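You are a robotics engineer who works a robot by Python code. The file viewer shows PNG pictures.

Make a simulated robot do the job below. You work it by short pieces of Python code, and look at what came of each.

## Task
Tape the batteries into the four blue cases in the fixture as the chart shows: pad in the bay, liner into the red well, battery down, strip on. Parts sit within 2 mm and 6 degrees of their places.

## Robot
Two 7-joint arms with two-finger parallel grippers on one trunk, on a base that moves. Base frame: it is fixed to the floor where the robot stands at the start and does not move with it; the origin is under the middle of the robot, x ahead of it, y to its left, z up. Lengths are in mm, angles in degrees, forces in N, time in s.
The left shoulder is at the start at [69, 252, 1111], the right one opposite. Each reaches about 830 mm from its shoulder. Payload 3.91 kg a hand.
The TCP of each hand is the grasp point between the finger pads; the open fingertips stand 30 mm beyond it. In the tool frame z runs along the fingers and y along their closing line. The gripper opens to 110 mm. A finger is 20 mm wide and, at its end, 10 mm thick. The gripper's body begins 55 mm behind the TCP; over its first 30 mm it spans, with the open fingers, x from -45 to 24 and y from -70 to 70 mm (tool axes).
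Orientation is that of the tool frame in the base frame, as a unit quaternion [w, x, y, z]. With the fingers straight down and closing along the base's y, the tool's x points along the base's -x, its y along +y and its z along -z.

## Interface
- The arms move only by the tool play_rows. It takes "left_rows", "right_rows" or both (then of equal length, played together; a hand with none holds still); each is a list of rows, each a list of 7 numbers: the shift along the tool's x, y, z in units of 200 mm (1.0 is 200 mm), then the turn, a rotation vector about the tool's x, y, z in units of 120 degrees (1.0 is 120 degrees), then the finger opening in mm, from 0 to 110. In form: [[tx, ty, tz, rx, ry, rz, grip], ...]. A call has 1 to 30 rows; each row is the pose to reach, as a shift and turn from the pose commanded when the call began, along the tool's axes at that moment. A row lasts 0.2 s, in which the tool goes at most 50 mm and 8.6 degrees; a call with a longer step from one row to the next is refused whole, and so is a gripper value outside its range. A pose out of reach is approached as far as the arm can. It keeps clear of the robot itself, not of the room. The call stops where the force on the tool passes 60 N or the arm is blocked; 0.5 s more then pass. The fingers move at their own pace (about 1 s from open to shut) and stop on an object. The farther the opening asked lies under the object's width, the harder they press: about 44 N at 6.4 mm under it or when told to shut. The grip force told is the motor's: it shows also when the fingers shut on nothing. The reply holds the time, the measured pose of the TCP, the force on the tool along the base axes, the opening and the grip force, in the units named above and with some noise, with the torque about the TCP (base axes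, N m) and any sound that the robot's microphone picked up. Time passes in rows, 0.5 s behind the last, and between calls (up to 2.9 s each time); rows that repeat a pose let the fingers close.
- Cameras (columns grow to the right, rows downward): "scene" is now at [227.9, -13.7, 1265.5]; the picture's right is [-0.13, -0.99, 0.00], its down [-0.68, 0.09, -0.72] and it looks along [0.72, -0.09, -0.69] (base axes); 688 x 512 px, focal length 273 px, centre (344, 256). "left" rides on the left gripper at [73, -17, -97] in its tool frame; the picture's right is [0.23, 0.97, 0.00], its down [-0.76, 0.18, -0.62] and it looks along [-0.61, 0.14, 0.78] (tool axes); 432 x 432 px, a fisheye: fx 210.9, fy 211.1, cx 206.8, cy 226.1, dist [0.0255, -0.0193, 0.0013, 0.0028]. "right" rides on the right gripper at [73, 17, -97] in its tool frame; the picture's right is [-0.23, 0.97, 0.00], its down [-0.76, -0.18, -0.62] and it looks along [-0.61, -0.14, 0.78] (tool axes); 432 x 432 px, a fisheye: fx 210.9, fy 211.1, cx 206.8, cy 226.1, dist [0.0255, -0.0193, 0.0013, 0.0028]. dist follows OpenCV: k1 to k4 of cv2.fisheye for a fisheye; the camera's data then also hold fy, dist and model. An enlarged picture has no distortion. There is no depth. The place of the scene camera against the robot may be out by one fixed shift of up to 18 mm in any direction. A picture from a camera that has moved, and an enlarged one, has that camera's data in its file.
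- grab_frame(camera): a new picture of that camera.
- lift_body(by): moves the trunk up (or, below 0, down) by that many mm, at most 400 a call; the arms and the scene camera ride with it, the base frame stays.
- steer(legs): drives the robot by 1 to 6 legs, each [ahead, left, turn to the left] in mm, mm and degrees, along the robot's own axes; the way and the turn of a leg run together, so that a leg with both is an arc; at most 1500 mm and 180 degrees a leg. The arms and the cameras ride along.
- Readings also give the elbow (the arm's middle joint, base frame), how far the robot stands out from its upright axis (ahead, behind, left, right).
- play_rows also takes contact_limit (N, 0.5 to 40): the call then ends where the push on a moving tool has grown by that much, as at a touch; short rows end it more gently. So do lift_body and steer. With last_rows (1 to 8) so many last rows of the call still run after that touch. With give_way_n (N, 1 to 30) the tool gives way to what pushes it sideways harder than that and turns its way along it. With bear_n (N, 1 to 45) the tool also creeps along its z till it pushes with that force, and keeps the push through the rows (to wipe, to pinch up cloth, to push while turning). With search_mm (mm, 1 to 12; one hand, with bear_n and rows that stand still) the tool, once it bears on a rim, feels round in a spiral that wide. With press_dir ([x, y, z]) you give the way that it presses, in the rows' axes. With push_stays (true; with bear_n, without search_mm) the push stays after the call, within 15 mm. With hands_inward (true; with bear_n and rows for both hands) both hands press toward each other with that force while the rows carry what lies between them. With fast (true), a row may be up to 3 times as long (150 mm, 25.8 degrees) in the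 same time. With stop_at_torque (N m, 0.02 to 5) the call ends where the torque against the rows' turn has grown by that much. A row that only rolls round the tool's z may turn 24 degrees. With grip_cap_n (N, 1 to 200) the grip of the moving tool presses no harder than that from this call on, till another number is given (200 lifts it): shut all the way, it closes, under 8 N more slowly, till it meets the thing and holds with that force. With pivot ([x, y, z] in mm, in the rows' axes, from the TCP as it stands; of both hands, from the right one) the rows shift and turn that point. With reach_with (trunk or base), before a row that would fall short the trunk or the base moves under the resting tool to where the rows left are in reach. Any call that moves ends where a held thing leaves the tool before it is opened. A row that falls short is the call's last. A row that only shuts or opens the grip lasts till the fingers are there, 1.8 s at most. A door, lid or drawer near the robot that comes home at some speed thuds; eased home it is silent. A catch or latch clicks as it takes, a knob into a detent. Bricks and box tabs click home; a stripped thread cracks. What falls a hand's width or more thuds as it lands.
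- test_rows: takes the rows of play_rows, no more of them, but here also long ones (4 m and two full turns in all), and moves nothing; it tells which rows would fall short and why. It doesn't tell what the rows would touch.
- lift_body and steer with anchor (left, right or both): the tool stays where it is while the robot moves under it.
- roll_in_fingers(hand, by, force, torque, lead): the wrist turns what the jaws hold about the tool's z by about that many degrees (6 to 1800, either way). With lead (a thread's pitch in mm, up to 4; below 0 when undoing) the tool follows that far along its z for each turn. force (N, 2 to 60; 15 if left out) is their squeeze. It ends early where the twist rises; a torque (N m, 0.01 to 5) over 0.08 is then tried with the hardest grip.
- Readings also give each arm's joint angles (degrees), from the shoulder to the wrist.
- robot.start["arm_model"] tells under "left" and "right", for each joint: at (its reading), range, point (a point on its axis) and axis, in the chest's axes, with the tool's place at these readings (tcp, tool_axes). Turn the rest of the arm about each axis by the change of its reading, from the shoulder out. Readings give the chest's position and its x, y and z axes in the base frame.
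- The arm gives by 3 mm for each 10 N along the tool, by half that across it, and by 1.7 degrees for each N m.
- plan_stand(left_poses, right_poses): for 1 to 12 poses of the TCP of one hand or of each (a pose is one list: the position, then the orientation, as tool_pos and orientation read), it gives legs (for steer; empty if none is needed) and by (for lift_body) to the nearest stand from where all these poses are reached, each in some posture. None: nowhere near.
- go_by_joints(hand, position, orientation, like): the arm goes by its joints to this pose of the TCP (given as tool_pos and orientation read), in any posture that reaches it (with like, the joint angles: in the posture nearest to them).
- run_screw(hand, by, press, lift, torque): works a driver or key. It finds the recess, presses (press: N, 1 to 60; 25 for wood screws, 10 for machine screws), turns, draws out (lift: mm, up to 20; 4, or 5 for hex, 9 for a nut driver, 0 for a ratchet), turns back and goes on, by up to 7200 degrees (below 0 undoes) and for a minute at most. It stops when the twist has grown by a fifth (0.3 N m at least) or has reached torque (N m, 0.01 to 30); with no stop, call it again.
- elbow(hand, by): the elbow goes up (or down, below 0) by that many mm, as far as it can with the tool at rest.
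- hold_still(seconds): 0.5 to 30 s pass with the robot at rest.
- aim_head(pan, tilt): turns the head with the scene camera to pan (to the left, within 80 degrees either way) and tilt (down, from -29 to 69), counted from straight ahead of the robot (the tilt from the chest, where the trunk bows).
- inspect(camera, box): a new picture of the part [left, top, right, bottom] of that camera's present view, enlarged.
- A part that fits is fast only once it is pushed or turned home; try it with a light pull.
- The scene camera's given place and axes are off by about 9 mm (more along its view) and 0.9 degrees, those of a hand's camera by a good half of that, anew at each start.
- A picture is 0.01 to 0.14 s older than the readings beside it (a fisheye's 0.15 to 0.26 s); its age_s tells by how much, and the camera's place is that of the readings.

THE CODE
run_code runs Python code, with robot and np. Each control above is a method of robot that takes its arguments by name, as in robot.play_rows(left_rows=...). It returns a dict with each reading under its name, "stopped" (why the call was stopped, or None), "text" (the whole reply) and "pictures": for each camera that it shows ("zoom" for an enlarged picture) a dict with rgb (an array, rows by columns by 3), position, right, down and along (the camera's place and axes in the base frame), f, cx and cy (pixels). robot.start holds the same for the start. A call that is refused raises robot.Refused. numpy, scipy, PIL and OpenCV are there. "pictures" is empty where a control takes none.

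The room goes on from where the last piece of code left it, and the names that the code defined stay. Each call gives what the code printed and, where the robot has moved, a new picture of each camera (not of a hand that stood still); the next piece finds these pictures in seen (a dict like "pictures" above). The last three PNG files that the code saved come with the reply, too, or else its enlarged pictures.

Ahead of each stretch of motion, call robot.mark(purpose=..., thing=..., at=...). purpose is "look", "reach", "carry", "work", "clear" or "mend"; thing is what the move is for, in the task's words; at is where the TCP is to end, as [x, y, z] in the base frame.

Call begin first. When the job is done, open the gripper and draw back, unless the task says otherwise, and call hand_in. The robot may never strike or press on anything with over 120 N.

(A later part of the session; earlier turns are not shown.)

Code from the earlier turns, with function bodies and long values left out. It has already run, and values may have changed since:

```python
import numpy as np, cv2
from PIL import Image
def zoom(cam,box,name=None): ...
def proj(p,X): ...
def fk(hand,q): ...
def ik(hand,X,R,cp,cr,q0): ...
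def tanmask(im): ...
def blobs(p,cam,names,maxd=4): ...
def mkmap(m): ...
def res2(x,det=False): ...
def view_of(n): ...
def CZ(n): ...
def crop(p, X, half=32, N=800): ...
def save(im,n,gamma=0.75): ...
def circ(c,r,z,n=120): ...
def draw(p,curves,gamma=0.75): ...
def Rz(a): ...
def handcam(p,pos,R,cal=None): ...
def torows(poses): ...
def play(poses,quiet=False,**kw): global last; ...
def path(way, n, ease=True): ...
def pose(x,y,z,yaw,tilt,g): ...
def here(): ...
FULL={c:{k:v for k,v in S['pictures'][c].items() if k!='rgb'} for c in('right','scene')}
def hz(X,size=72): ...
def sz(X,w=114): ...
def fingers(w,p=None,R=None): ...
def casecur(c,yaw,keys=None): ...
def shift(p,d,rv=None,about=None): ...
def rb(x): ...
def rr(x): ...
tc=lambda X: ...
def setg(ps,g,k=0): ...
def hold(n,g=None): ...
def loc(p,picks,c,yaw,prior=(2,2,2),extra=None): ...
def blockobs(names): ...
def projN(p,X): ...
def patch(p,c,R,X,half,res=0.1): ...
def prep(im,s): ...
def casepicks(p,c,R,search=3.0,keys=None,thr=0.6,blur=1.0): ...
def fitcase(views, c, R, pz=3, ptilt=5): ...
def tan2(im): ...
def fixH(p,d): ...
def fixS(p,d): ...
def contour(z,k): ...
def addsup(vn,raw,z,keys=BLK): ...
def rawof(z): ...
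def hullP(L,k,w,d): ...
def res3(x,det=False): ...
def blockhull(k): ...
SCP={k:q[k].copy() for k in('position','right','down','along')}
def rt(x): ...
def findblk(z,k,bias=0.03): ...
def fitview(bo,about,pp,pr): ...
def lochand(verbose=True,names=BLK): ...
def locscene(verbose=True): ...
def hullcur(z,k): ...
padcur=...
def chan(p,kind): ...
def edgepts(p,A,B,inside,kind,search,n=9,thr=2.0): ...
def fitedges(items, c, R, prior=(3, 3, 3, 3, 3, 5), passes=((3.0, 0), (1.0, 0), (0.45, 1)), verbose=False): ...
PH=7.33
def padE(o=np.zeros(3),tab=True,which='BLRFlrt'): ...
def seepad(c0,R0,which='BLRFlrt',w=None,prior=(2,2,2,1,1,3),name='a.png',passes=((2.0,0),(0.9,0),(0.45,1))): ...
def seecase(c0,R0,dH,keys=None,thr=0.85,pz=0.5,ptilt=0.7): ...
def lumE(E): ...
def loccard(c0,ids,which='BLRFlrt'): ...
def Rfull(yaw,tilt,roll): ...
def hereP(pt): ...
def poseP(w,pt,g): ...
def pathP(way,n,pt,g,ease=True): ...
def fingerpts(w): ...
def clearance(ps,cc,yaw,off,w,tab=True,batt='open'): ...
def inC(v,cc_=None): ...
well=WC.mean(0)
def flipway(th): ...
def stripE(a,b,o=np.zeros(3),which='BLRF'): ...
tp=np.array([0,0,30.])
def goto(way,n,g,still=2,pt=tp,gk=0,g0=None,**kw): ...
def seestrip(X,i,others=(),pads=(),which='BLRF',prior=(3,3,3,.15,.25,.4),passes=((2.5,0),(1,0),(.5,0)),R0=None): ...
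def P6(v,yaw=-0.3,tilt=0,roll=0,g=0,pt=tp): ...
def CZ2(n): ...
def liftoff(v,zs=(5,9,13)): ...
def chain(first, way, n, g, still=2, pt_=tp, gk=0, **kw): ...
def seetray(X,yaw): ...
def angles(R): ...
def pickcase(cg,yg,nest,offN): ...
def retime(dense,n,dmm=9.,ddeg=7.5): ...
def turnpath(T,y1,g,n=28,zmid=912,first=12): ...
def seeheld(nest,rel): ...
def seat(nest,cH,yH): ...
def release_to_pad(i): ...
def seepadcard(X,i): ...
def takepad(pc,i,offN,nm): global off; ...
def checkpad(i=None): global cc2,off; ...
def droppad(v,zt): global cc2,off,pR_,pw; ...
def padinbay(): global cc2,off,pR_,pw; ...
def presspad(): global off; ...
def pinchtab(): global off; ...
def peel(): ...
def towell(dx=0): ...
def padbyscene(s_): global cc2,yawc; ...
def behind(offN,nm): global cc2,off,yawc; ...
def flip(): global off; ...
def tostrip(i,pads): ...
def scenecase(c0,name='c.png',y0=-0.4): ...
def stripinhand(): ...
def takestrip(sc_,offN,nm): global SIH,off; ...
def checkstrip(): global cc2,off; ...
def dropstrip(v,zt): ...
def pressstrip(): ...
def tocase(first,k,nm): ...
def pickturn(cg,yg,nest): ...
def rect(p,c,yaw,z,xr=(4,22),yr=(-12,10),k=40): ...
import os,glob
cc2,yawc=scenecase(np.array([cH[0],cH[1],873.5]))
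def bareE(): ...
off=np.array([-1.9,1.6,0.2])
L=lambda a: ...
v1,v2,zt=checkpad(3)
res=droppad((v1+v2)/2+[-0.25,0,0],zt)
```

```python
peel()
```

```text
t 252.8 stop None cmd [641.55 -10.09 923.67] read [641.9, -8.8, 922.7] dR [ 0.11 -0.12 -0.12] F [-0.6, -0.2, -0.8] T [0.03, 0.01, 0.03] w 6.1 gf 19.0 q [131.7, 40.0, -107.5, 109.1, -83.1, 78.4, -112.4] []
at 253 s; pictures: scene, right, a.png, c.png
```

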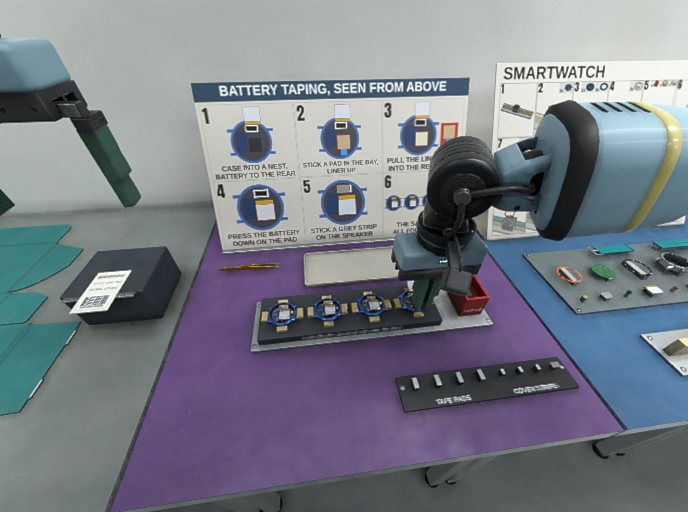

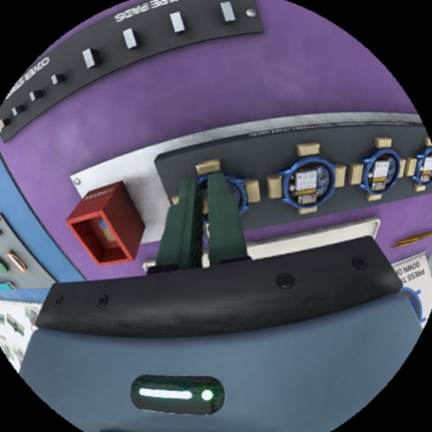

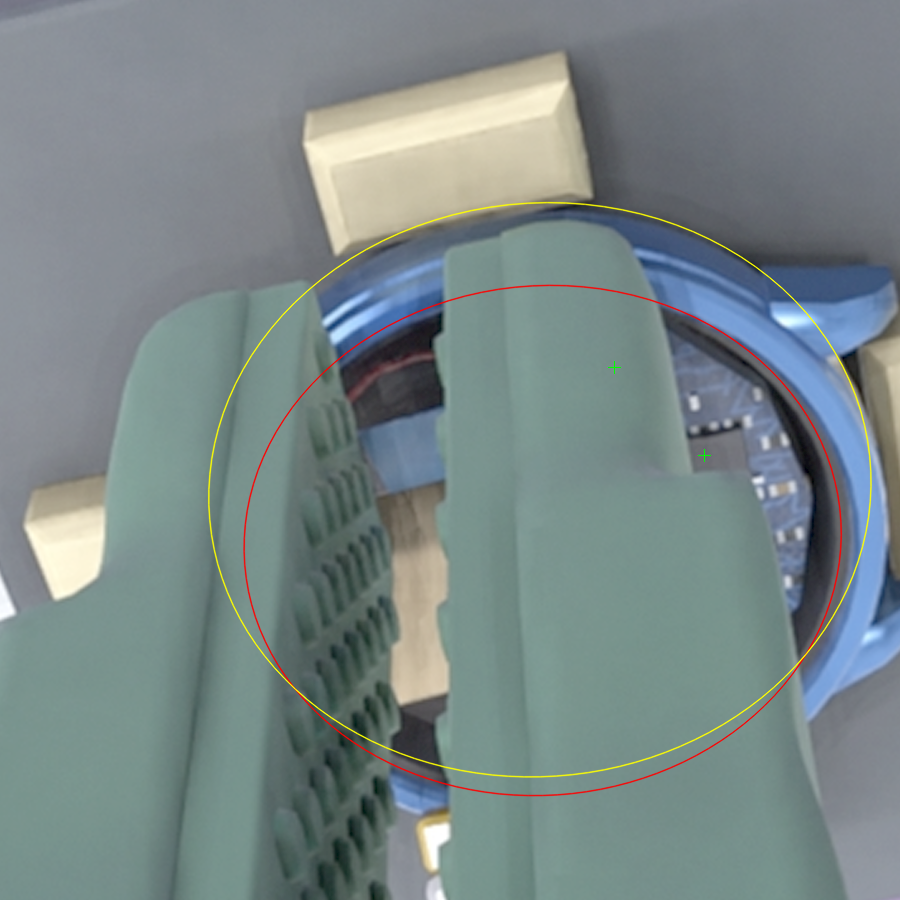

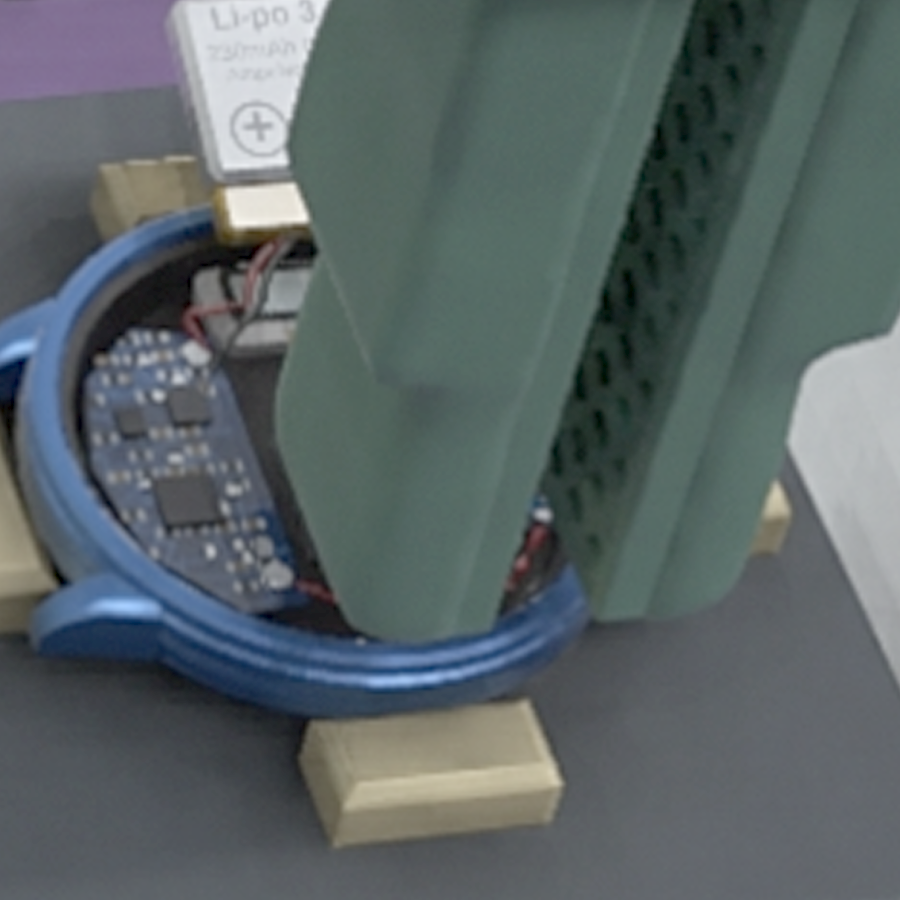

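```python
t0=np.array(hereP(tp)[:3]);T=np.array([649.,-100.5,908.])
robot.mark(purpose='carry',thing='liner into the red well',at=list(map(float,T+[0,0,30])))
r=goto([[t0[0],t0[1]-6,912,yawc,0,0],[T[0]-3,-50,930,-0.5,0,0],[T[0],-94,927,-0.5,0,0],[*T,-0.5,0,0]],10,0,still=1)
save(crop(sz(well),well,40,700),'b.png',0.6)
dS=locscene();s_=fixS(sz(cc2),dS);save(crop(s_,cc2+[0,0,8],32,900),'c.png',0.7);padbyscene(s_)
```

```text
t 255.1 stop None cmd [ 649.  -100.5  938. ] read [650.3, -100.6, 936.5] dR [ 0.11 -0.   -0.42] F [0.3, -0.1, -0.4] T [-0.01, -0.01, 0.01] w 6.1 gf 19.1 q [134.4, 52.3, -109.0, 108.6, -82.6, 81.2, -125.1] []
scene off [-1.77  0.4   5.54 -0.07  0.01  0.01] 11 rms 0.52
case [657.26  -4.44 873.51] [-0.02 -0.08 -1.29] 0.63 8
pad in case [-3.01 -2.68  5.1 ] turn 0.04371051330596476
at 255 s; pictures: scene, right, b.png, c.png
```

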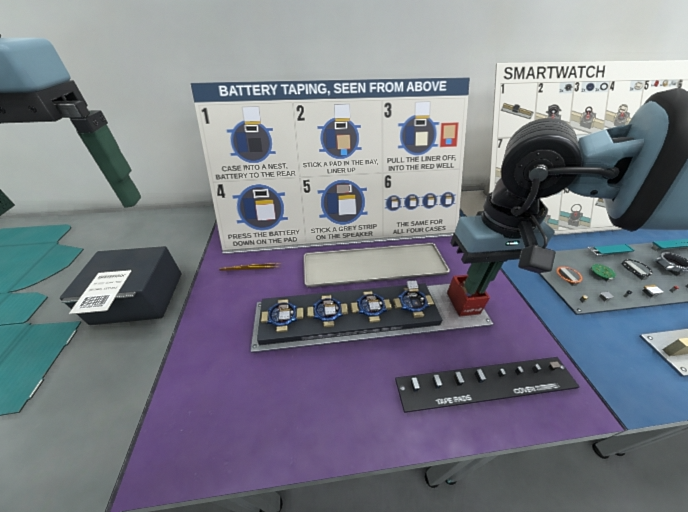

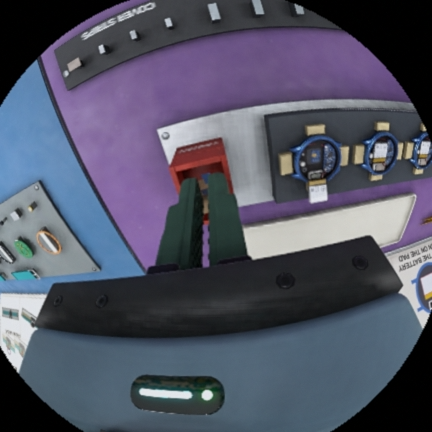

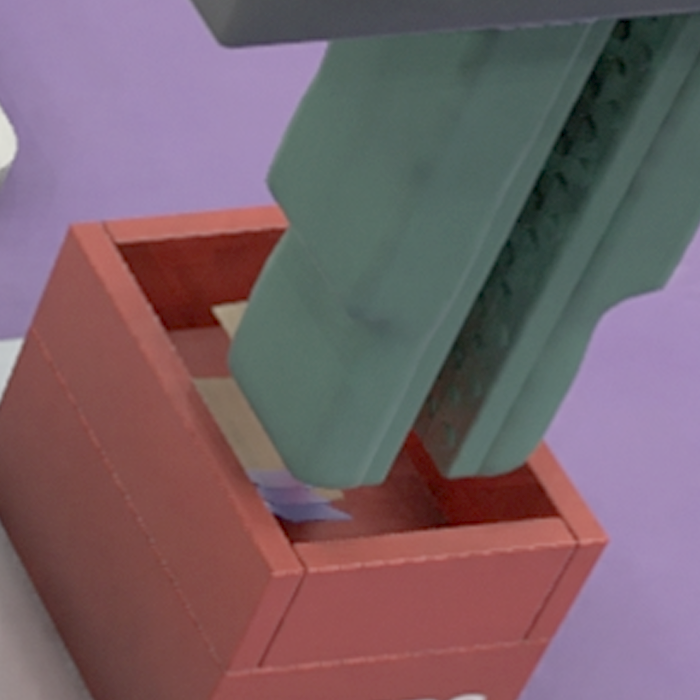

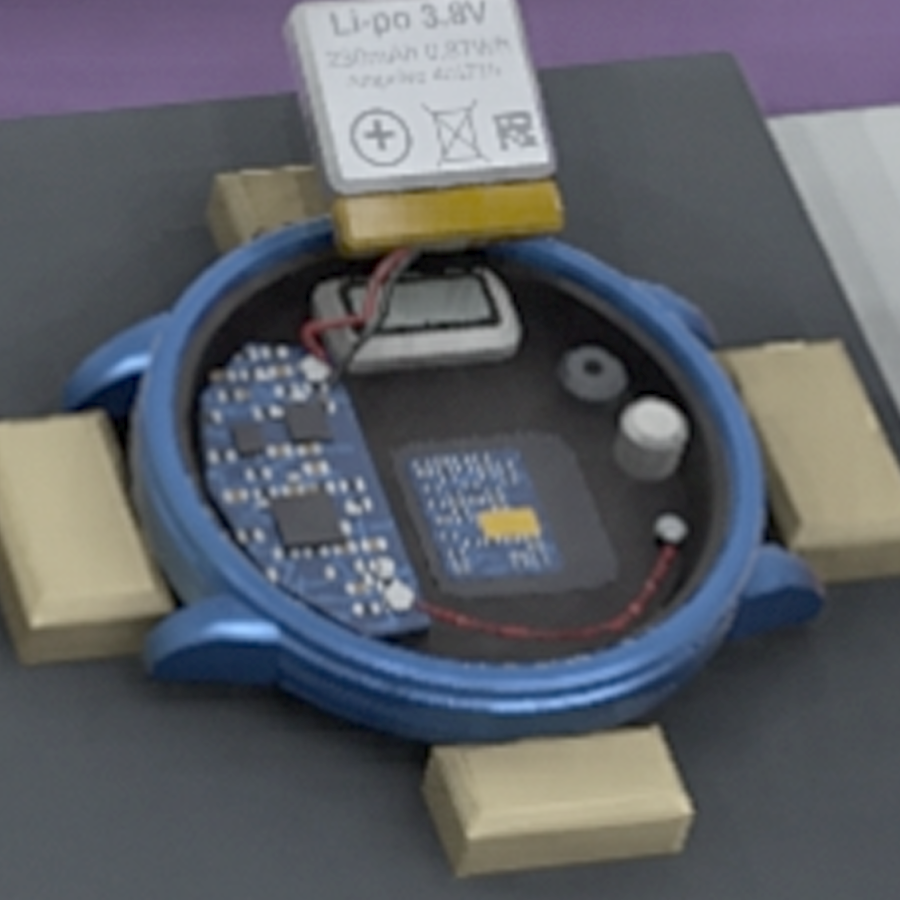

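```python
tip=np.array(hereP(tp)[:3])
h=hz(tip+[10,0,-4],72);save(crop(h,tip+[10,0,-4],20,900),'a.png',0.55)
save(crop(sz(tip+[10,0,-4]),tip+[12,0,-6],22,900),'b.png',0.6)
z_=zoom('scene',[390,265,504,350]);Image.fromarray(z_['rgb']).resize((1032,768),Image.BICUBIC).save('c.png')
```

```text
at 255 s; pictures: a.png, b.png, c.png
```

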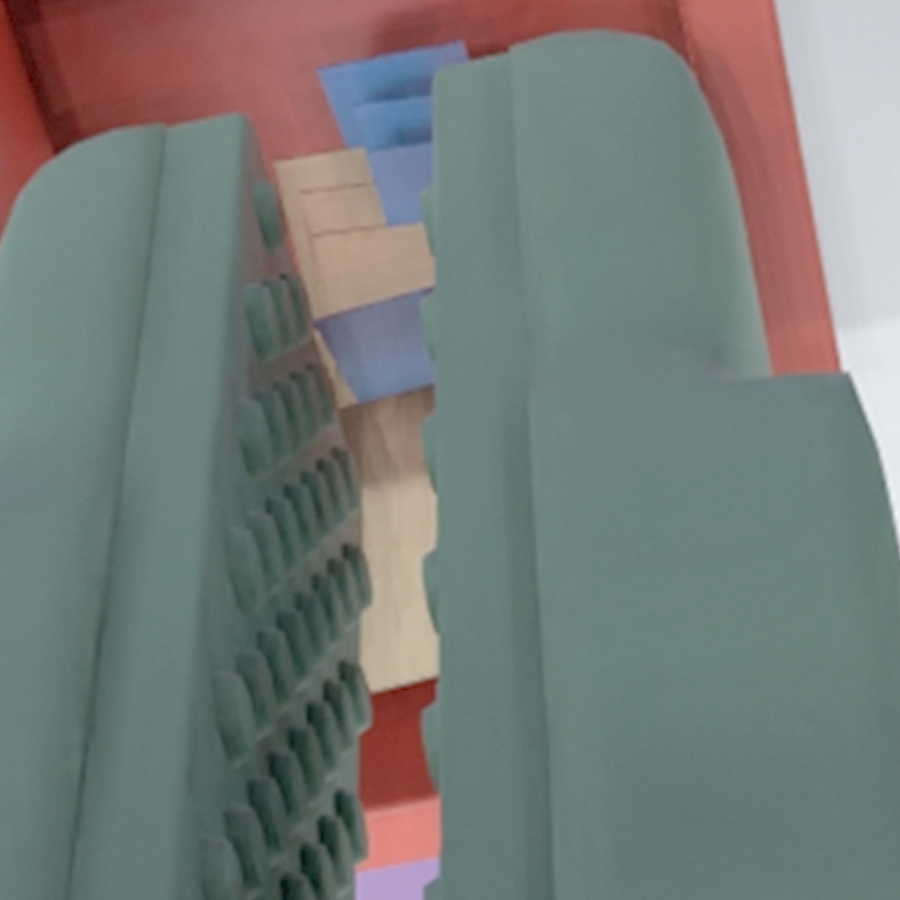

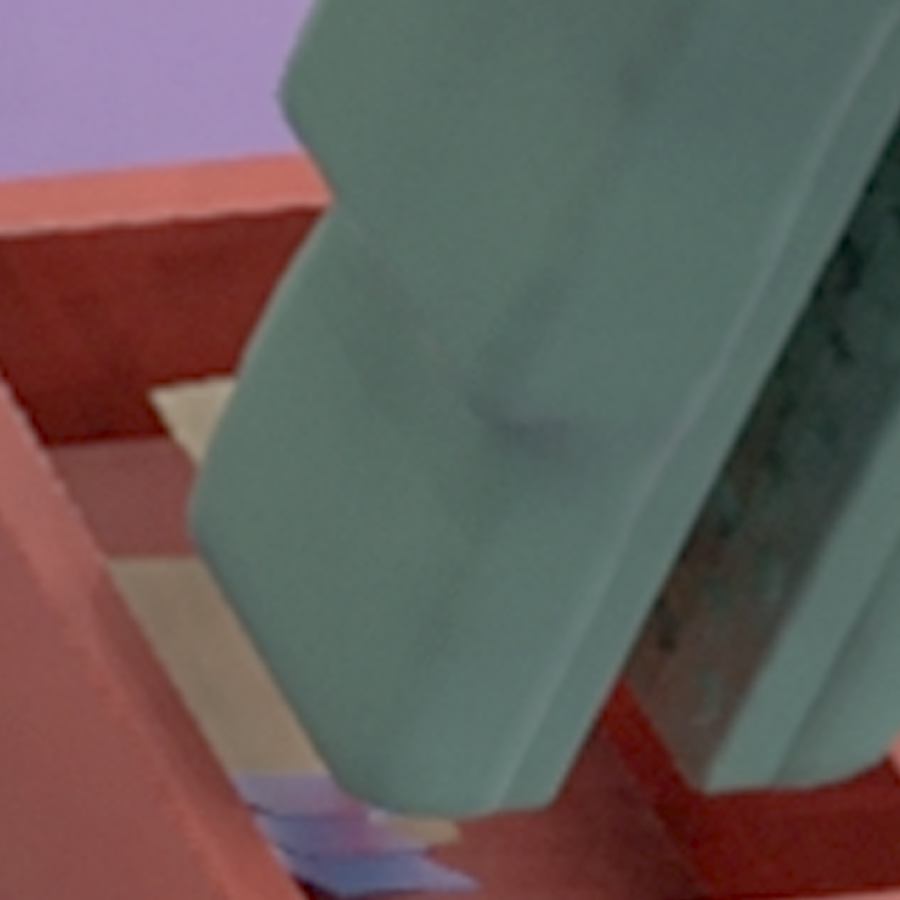

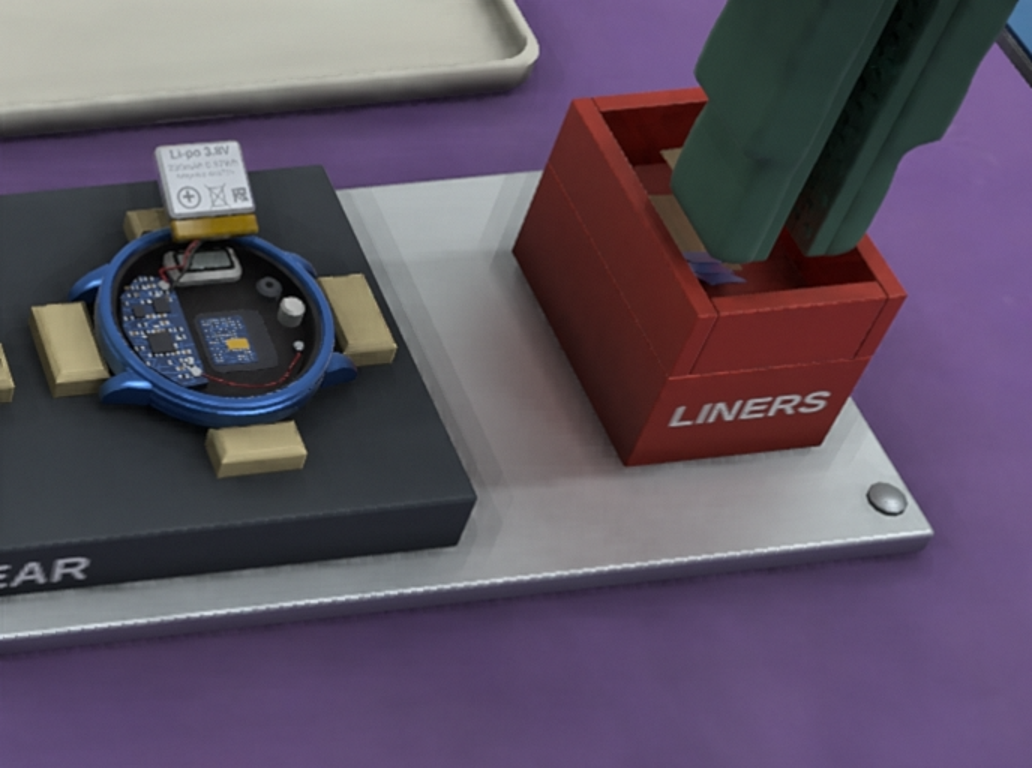

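```python
fs=sorted(glob.glob('pics/*'),key=os.path.getmtime);print(len(fs),fs[:5],fs[-12:])
def avgz(cam,box,n=10):
    a=[zoom(cam,box) for _ in range(n)];q=dict(a[0]);q['rgb']=np.mean([x['rgb'].astype('f4') for x in a],0);return q
full=dict(FULL['scene']);full.update(SCP);u,v=proj(full,tip+[21,7,-5]);print(u,v)
q=avgz('scene',[int(u)-57,int(v)-42,int(u)+57,int(v)+43],12)
im=q['rgb'][256-50:256+50,344-50:344+50]
im=cv2.resize(im,None,fx=9,fy=9,interpolation=cv2.INTER_CUBIC)
Image.fromarray((255*(np.clip(im,0,255)/255)**0.6).astype('u1')).save('a.png')
```

```text
2730 ['pics/1115_zoom.png', 'pics/011_zoom.png', 'pics/1131_zoom.json', 'pics/136_right.png', 'pics/645_scene.json'] ['pics/346_zoom.json', 'pics/640_zoom.png', 'pics/031_zoom.png', 'pics/935_zoom.json', 'pics/545_zoom.json', 'pics/542_zoom.png', 'pics/1158_left.json', 'pics/877_scene.json', 'pics/445_scene.png', 'pics/1166_zoom.png', 'pics/564_zoom.json', 'pics/123_zoom.png']
465.38777373337274 279.35792986882365
at 255 s; pictures: a.png
```

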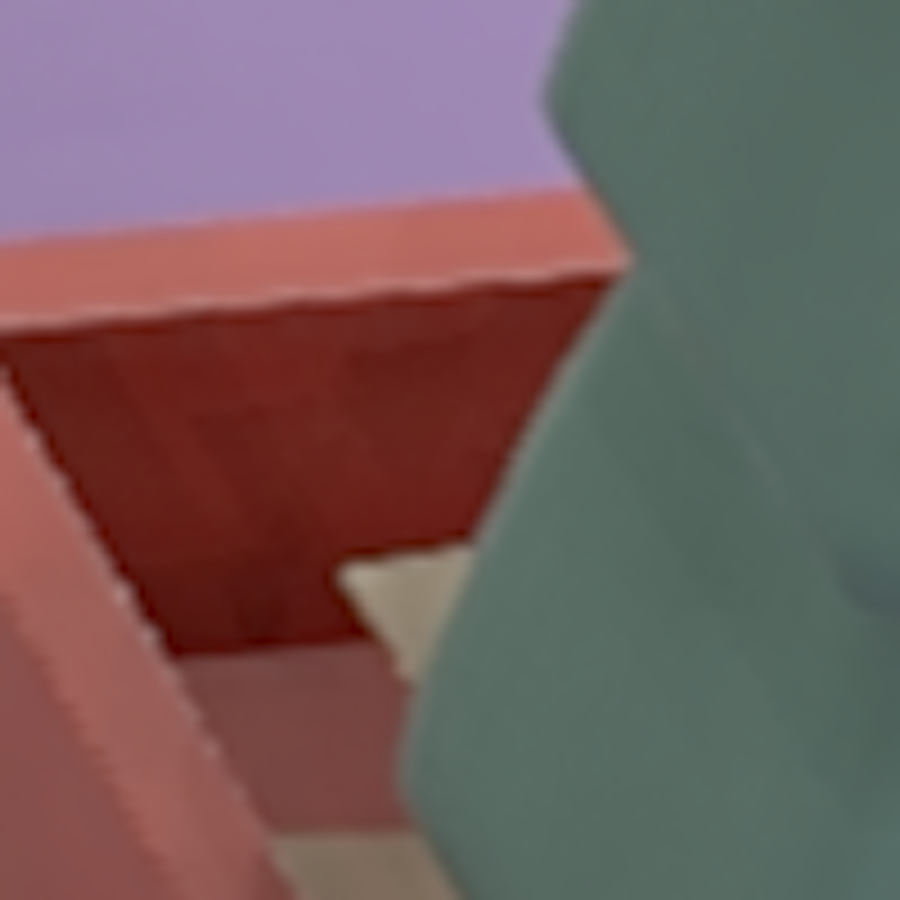

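```python
import json,re
js=sorted(glob.glob('pics/*.json'),key=lambda s:int(re.findall(r'\d+',s)[0]))
print(open(js[-1]).read()[:600])
rows_=[]
for f in js[-130:]:
    d=json.load(open(f));rows_.append((f,d))
for f,d in rows_:
    if 'zoom' not in f: print(f,end=' ')
```

```text
{"position": [385.9, 155.6, 1272.8], "right": [-0.1319, -0.9913, 0.0], "down": [-0.6832, 0.0909, -0.7245], "along": [0.7182, -0.0956, -0.6892], "f": 1642.1, "cx": -384.8, "cy": 114.4, "age_s": 0.034}
pics/1247_left.json pics/1247_right.json pics/1247_scene.json pics/1262_right.json pics/1262_scene.json pics/1262_left.json pics/1268_left.json pics/1268_scene.json pics/1268_right.json pics/1284_scene.json pics/1284_right.json pics/1284_left.json pics/1312_left.json pics/1312_right.json pics/1312_scene.json pics/1327_scene.json pics/1327_left.json pics/1327_right.json pics/1343_left.json pics/1343_right.json pics/1343_scene.json pics/1347_right.json pics/1347_scene.json pics/1347_left.json pics/1354_left.json pics/1354_scene.json pics/1354_right.json
at 255 s; pictures: none, as the robot has not moved
```

```python
def sheet(ids,cols=6,s=220):
    ims=[]
    for i in ids:
        f=f'pics/{i:03d}_zoom.png'
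        if not os.path.exists(f): continue
        im=np.array(Image.open(f).convert('RGB').resize((s,s)));im=(255*(im/255.)**0.7).astype('u1').copy()
        cv2.putText(im,str(i),(4,16),0,0.55,(255,255,0),2);ims.append(im)
    while len(ims)%cols: ims.append(np.zeros((s,s,3),'u1'))
    return Image.fromarray(np.vstack([np.hstack(ims[i:i+cols]) for i in range(0,len(ims),cols)]))
sheet(range(1305,1348),cols=7,s=190).save('a.png')
```

```text
at 255 s; pictures: a.png
```

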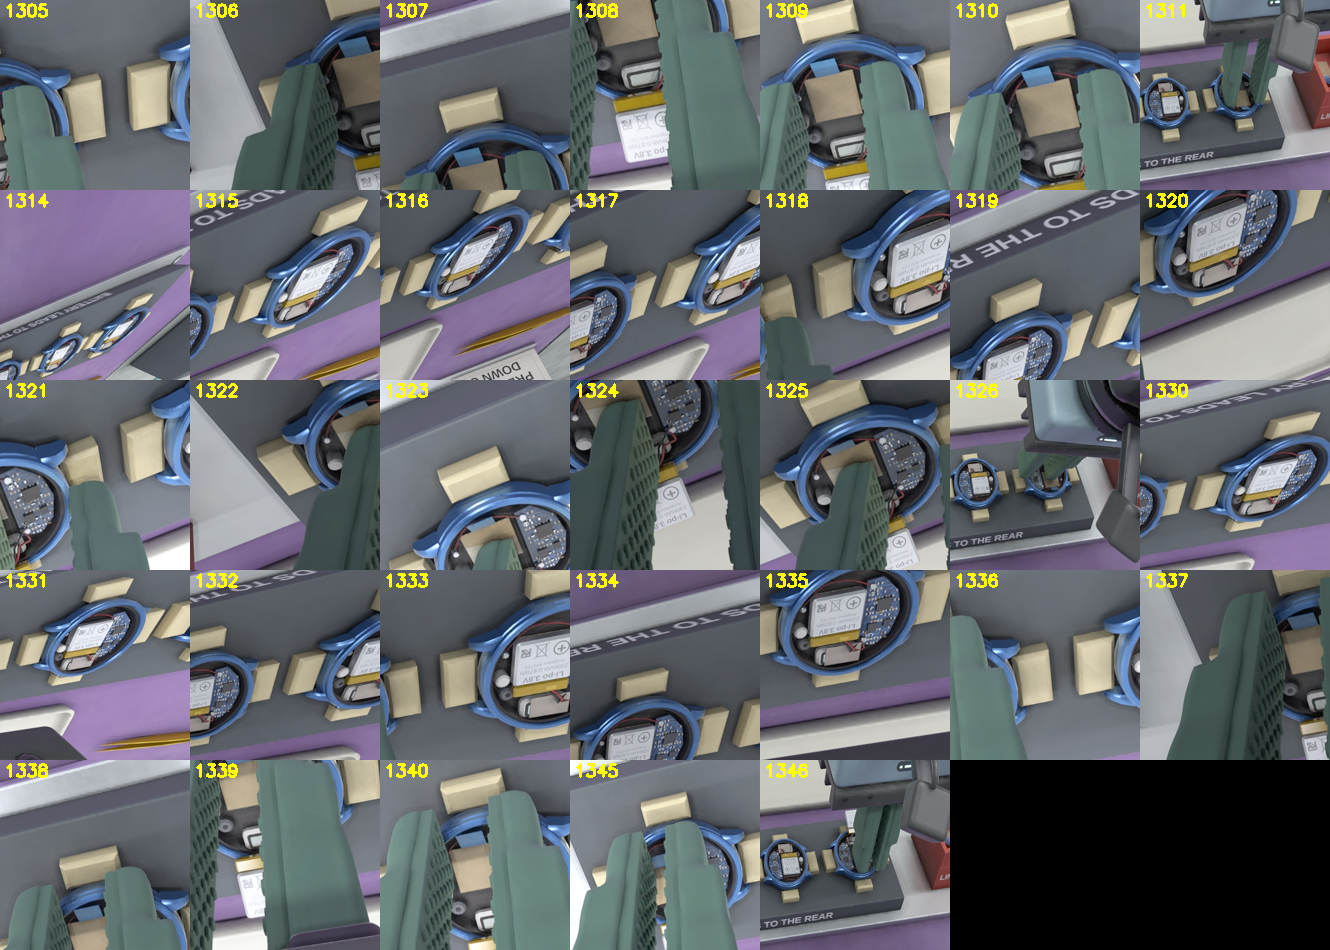

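```python
def big(i,box,k=5,g=0.65):
    im=np.array(Image.open(f'pics/{i:03d}_zoom.png').convert('RGB'))[box[1]:box[3],box[0]:box[2]]
    im=cv2.resize(im,None,fx=k,fy=k,interpolation=cv2.INTER_CUBIC);im=(255*(im/255.)**g).astype('u1').copy();cv2.putText(im,str(i),(4,22),0,0.8,(255,255,0),2);return im
Image.fromarray(np.hstack([big(1310,(120,130,300,310),4),big(1340,(120,140,300,320),4)])).save('a.png')
Image.fromarray(np.hstack([big(1325,(90,110,270,290),4),big(1345,(120,130,300,310),4)])).save('b.png')
Image.fromarray(big(1346,(330,180,530,380),5)).save('c.png')
```

```text
at 255 s; pictures: a.png, b.png, c.png
```

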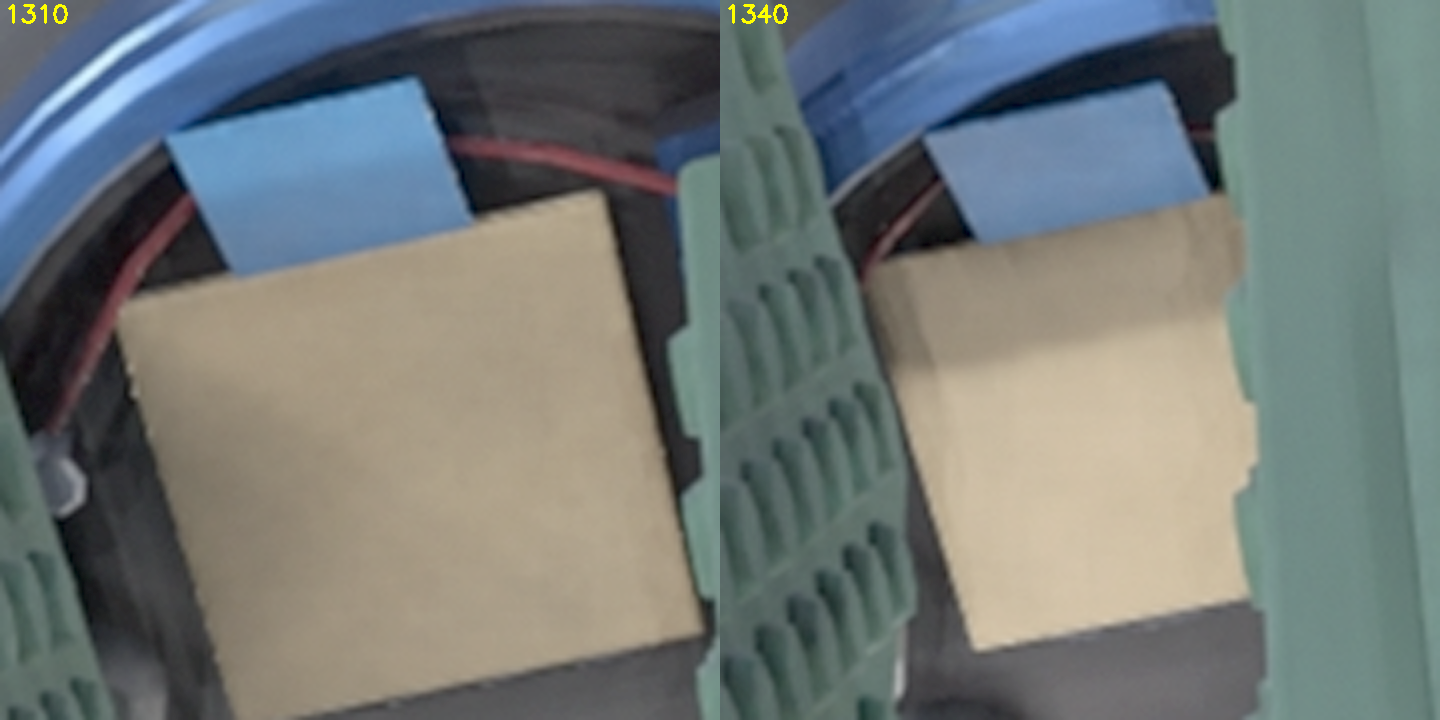

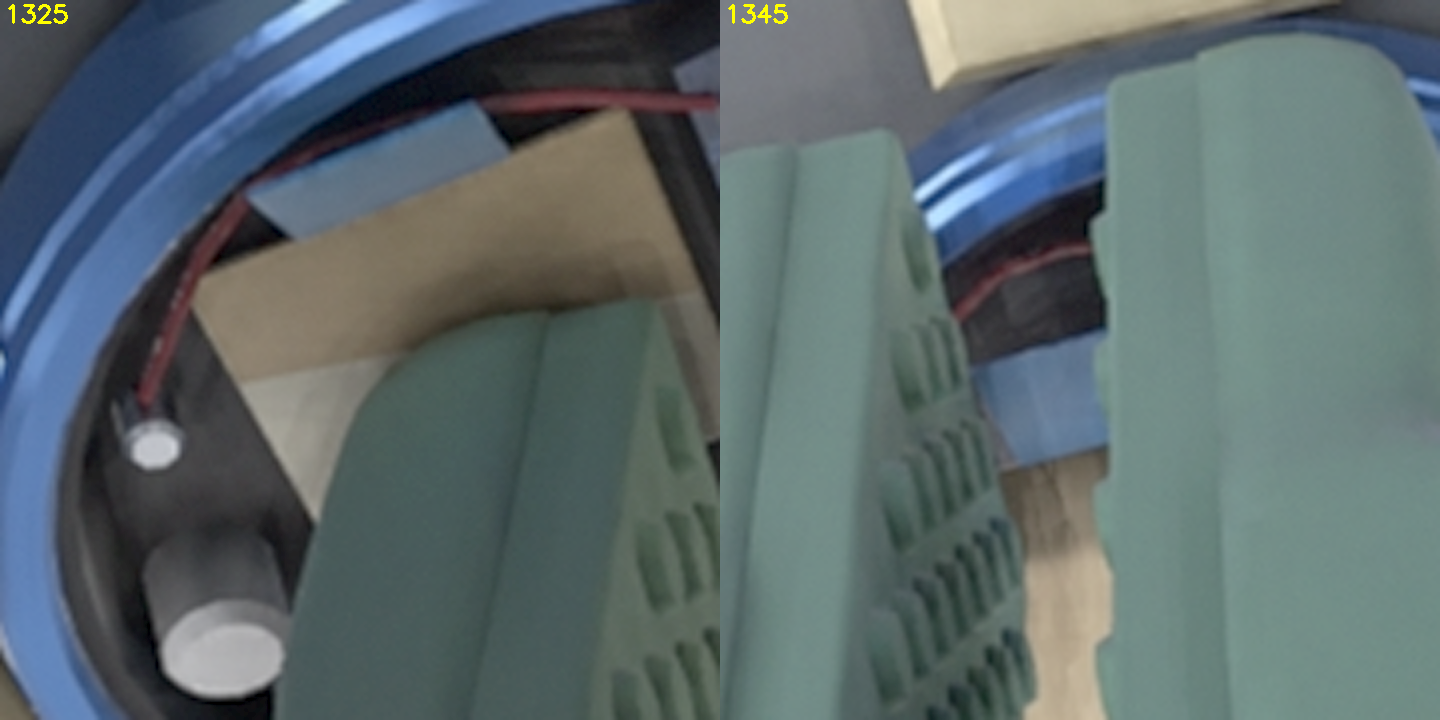

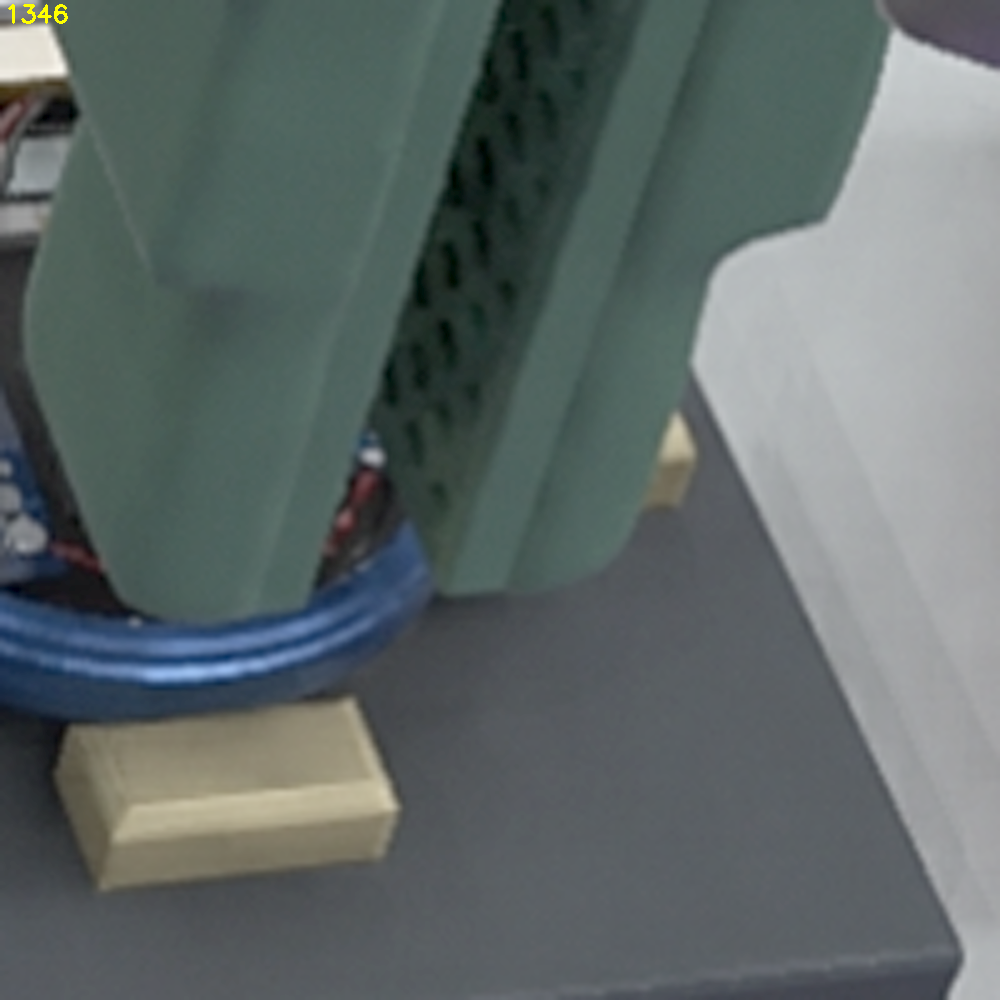

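```python
tip=np.array(hereP(tp)[:3]);h=hz(tip+[10,0,-4],72)
E=[(np.array([PH,1.2,0]),np.array([PH,-1.2,0]),np.zeros(3),'tan','lum'),
   (np.array([-7.4,1.0,0.2]),np.array([-7.4,-2.8,0.2]),np.zeros(3),'tan','tan'),
   (np.array([-14,0.8,5.05]),np.array([-14,-3.0,5.05]),np.array([-10.7,0,2.7]),'blue','blue')]
c0=tip+[13.7,0,-4.6]
lc,lR,le,info=fitedges([(h,E)],c0,Rz(-0.5),prior=(1,0.05,0.7,0.5,6,1),passes=((2.5,0),(0.9,0),(0.45,1)))
print('liner - tips',lc-tip,le,info,'tab tip',lc+lR@[-14,0,5.05]-tip)
relT=lc-tip
Image.fromarray(draw(crop(h,tip+[10,0,-4],16,800),padcur(lc,lR),0.6)).save('a.png')
h4=hz(cc2+[0,0,6],80);save(crop(h4,cc2-off+[0,0,6],30,800),'b.png',0.6)
z_=zoom('scene',[230,225,590,425]);Image.fromarray(z_['rgb']).resize((1376,int(1376*z_['rgb'].shape[0]/z_['rgb'].shape[1])),Image.BICUBIC).save('c.png')
```

```text
liner - tips [14.51  0.   -4.41] [-0.09 -3.1   0.82] (16, 0.023) tab tip [ 0.25 -0.19 -0.13]
at 255 s; pictures: a.png, b.png, c.png
```

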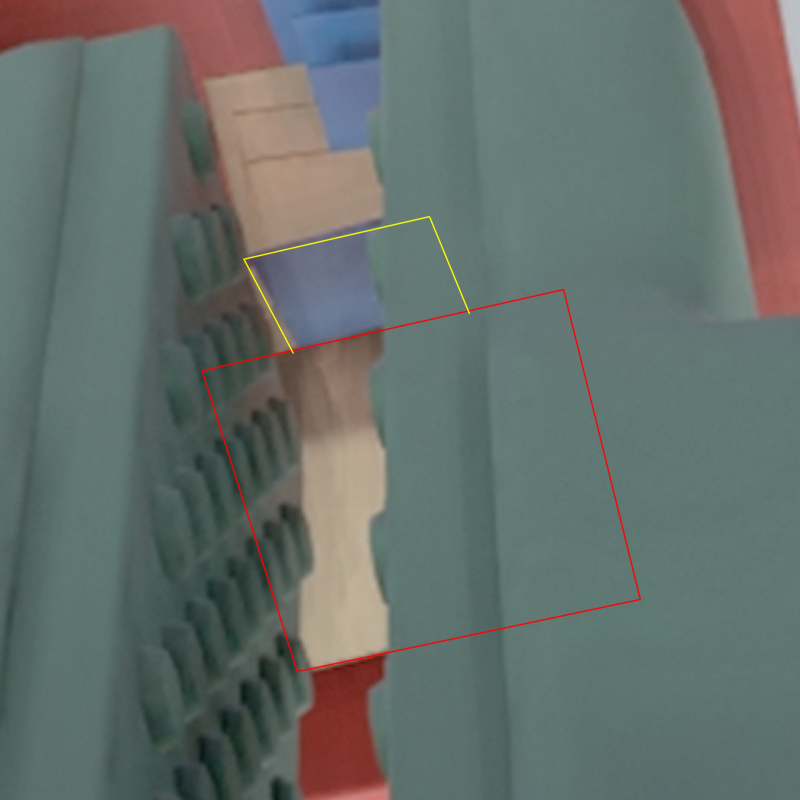

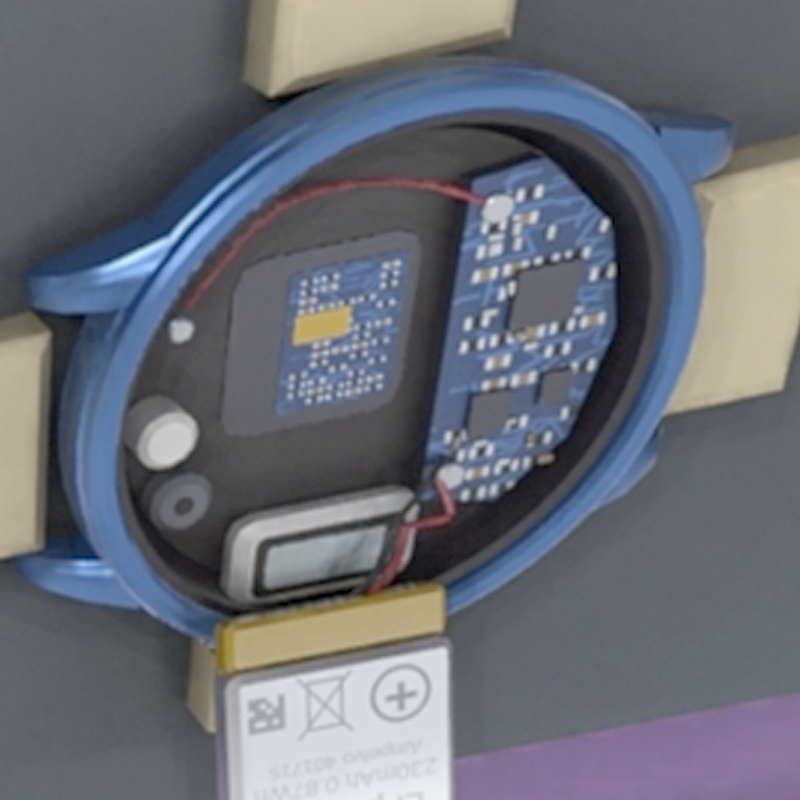

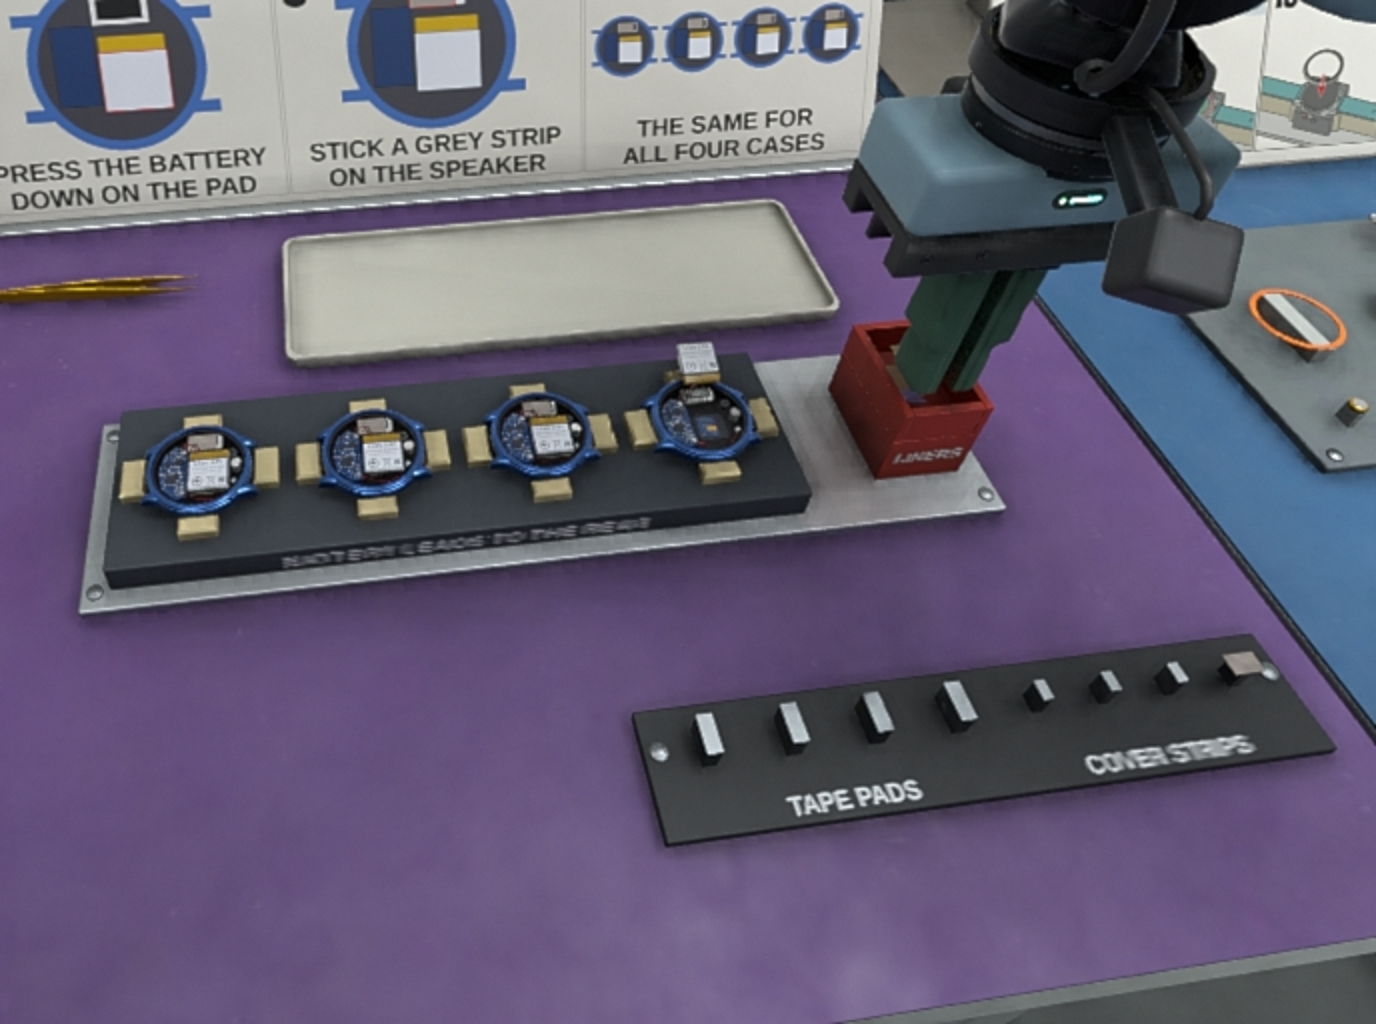

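```python
off=np.array([-1.7,1.7,0.4]);T=inC([-18.0,-3.9,14.0]);t0=np.array(hereP(tp)[:3])
robot.mark(purpose='mend',thing='pad that came up with its liner, back into the bay of the fourth case',at=list(map(float,T+[0,0,25.6])))
r=goto([[t0[0],-95,924,-0.5,0,0],[t0[0]-4,-52,926,-0.8,0,0],[T[0],T[1]-5,904,yawc,0,0],[*T,yawc,0,0]],12,0)
def tabheld():
    global off
    dH=lochand();off=dH[:3].copy();tip=np.array(hereP(tp)[:3]);h=hz(tip+[10,0,-4],72)
    E=[(np.array([PH,1.2,0]),np.array([PH,-1.2,0]),np.zeros(3),'tan','lum'),
       (np.array([-7.4,1.0,0.2]),np.array([-7.4,-2.8,0.2]),np.zeros(3),'tan','tan'),
       (np.array([-14,0.8,5.05]),np.array([-14,-3.0,5.05]),np.array([-10.7,0,2.7]),'blue','blue')]
    lc,lR,le,info=fitedges([(h,E)],tip+[14,0,-4.5],Rz(yawc),prior=(1,0.05,0.5,0.5,6,1),passes=((1.5,0),(0.9,0),(0.45,1)))
    v=Rz(-yawc)@(lc+off-cc2);zt=tip[2]+off[2]-cc2[2]
    print('liner - tips',lc-tip,le,info,'liner in case',v,'tips z',zt)
    Image.fromarray(draw(crop(h,tip+[10,0,-4],20,800),padcur(lc,lR),0.6)).save('a.png');return v,zt
v,zt=tabheld()
save(crop(sz(well),well,40,700),'b.png',0.6)
save(crop(sz(cc2),cc2+[0,0,10],30,900),'c.png',0.7)
```

```text
t 258.0 stop None cmd [640.88  -9.63 917.11] read [640.7, -8.8, 916.4] dR [ 0.    0.11 -0.2 ] F [0.1, -0.2, 0.1] T [0.02, 0.01, 0.01] w 6.1 gf 19.1 q [131.7, 39.8, -108.1, 109.2, -83.4, 77.8, -111.6] [('left_mean force', [-0.12, 0.23, -0.16]), ('right_mean force', [-0.07, 0.55, -0.14])]
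hand off [-1.61  1.52  0.31  0.13  0.02 -0.05] ['n2R', 'n2F', 'n3R', 'n3F', 'n4L', 'n4F'] rms 0.36
liner - tips [14.8 -0.  -4.4] [ 0.05 -6.42 -0.64] (15, 0.016) liner in case [-3.11 -3.75  9.51] tips z 13.91025214847798
at 258 s; pictures: scene, right, a.png, b.png, c.png
```

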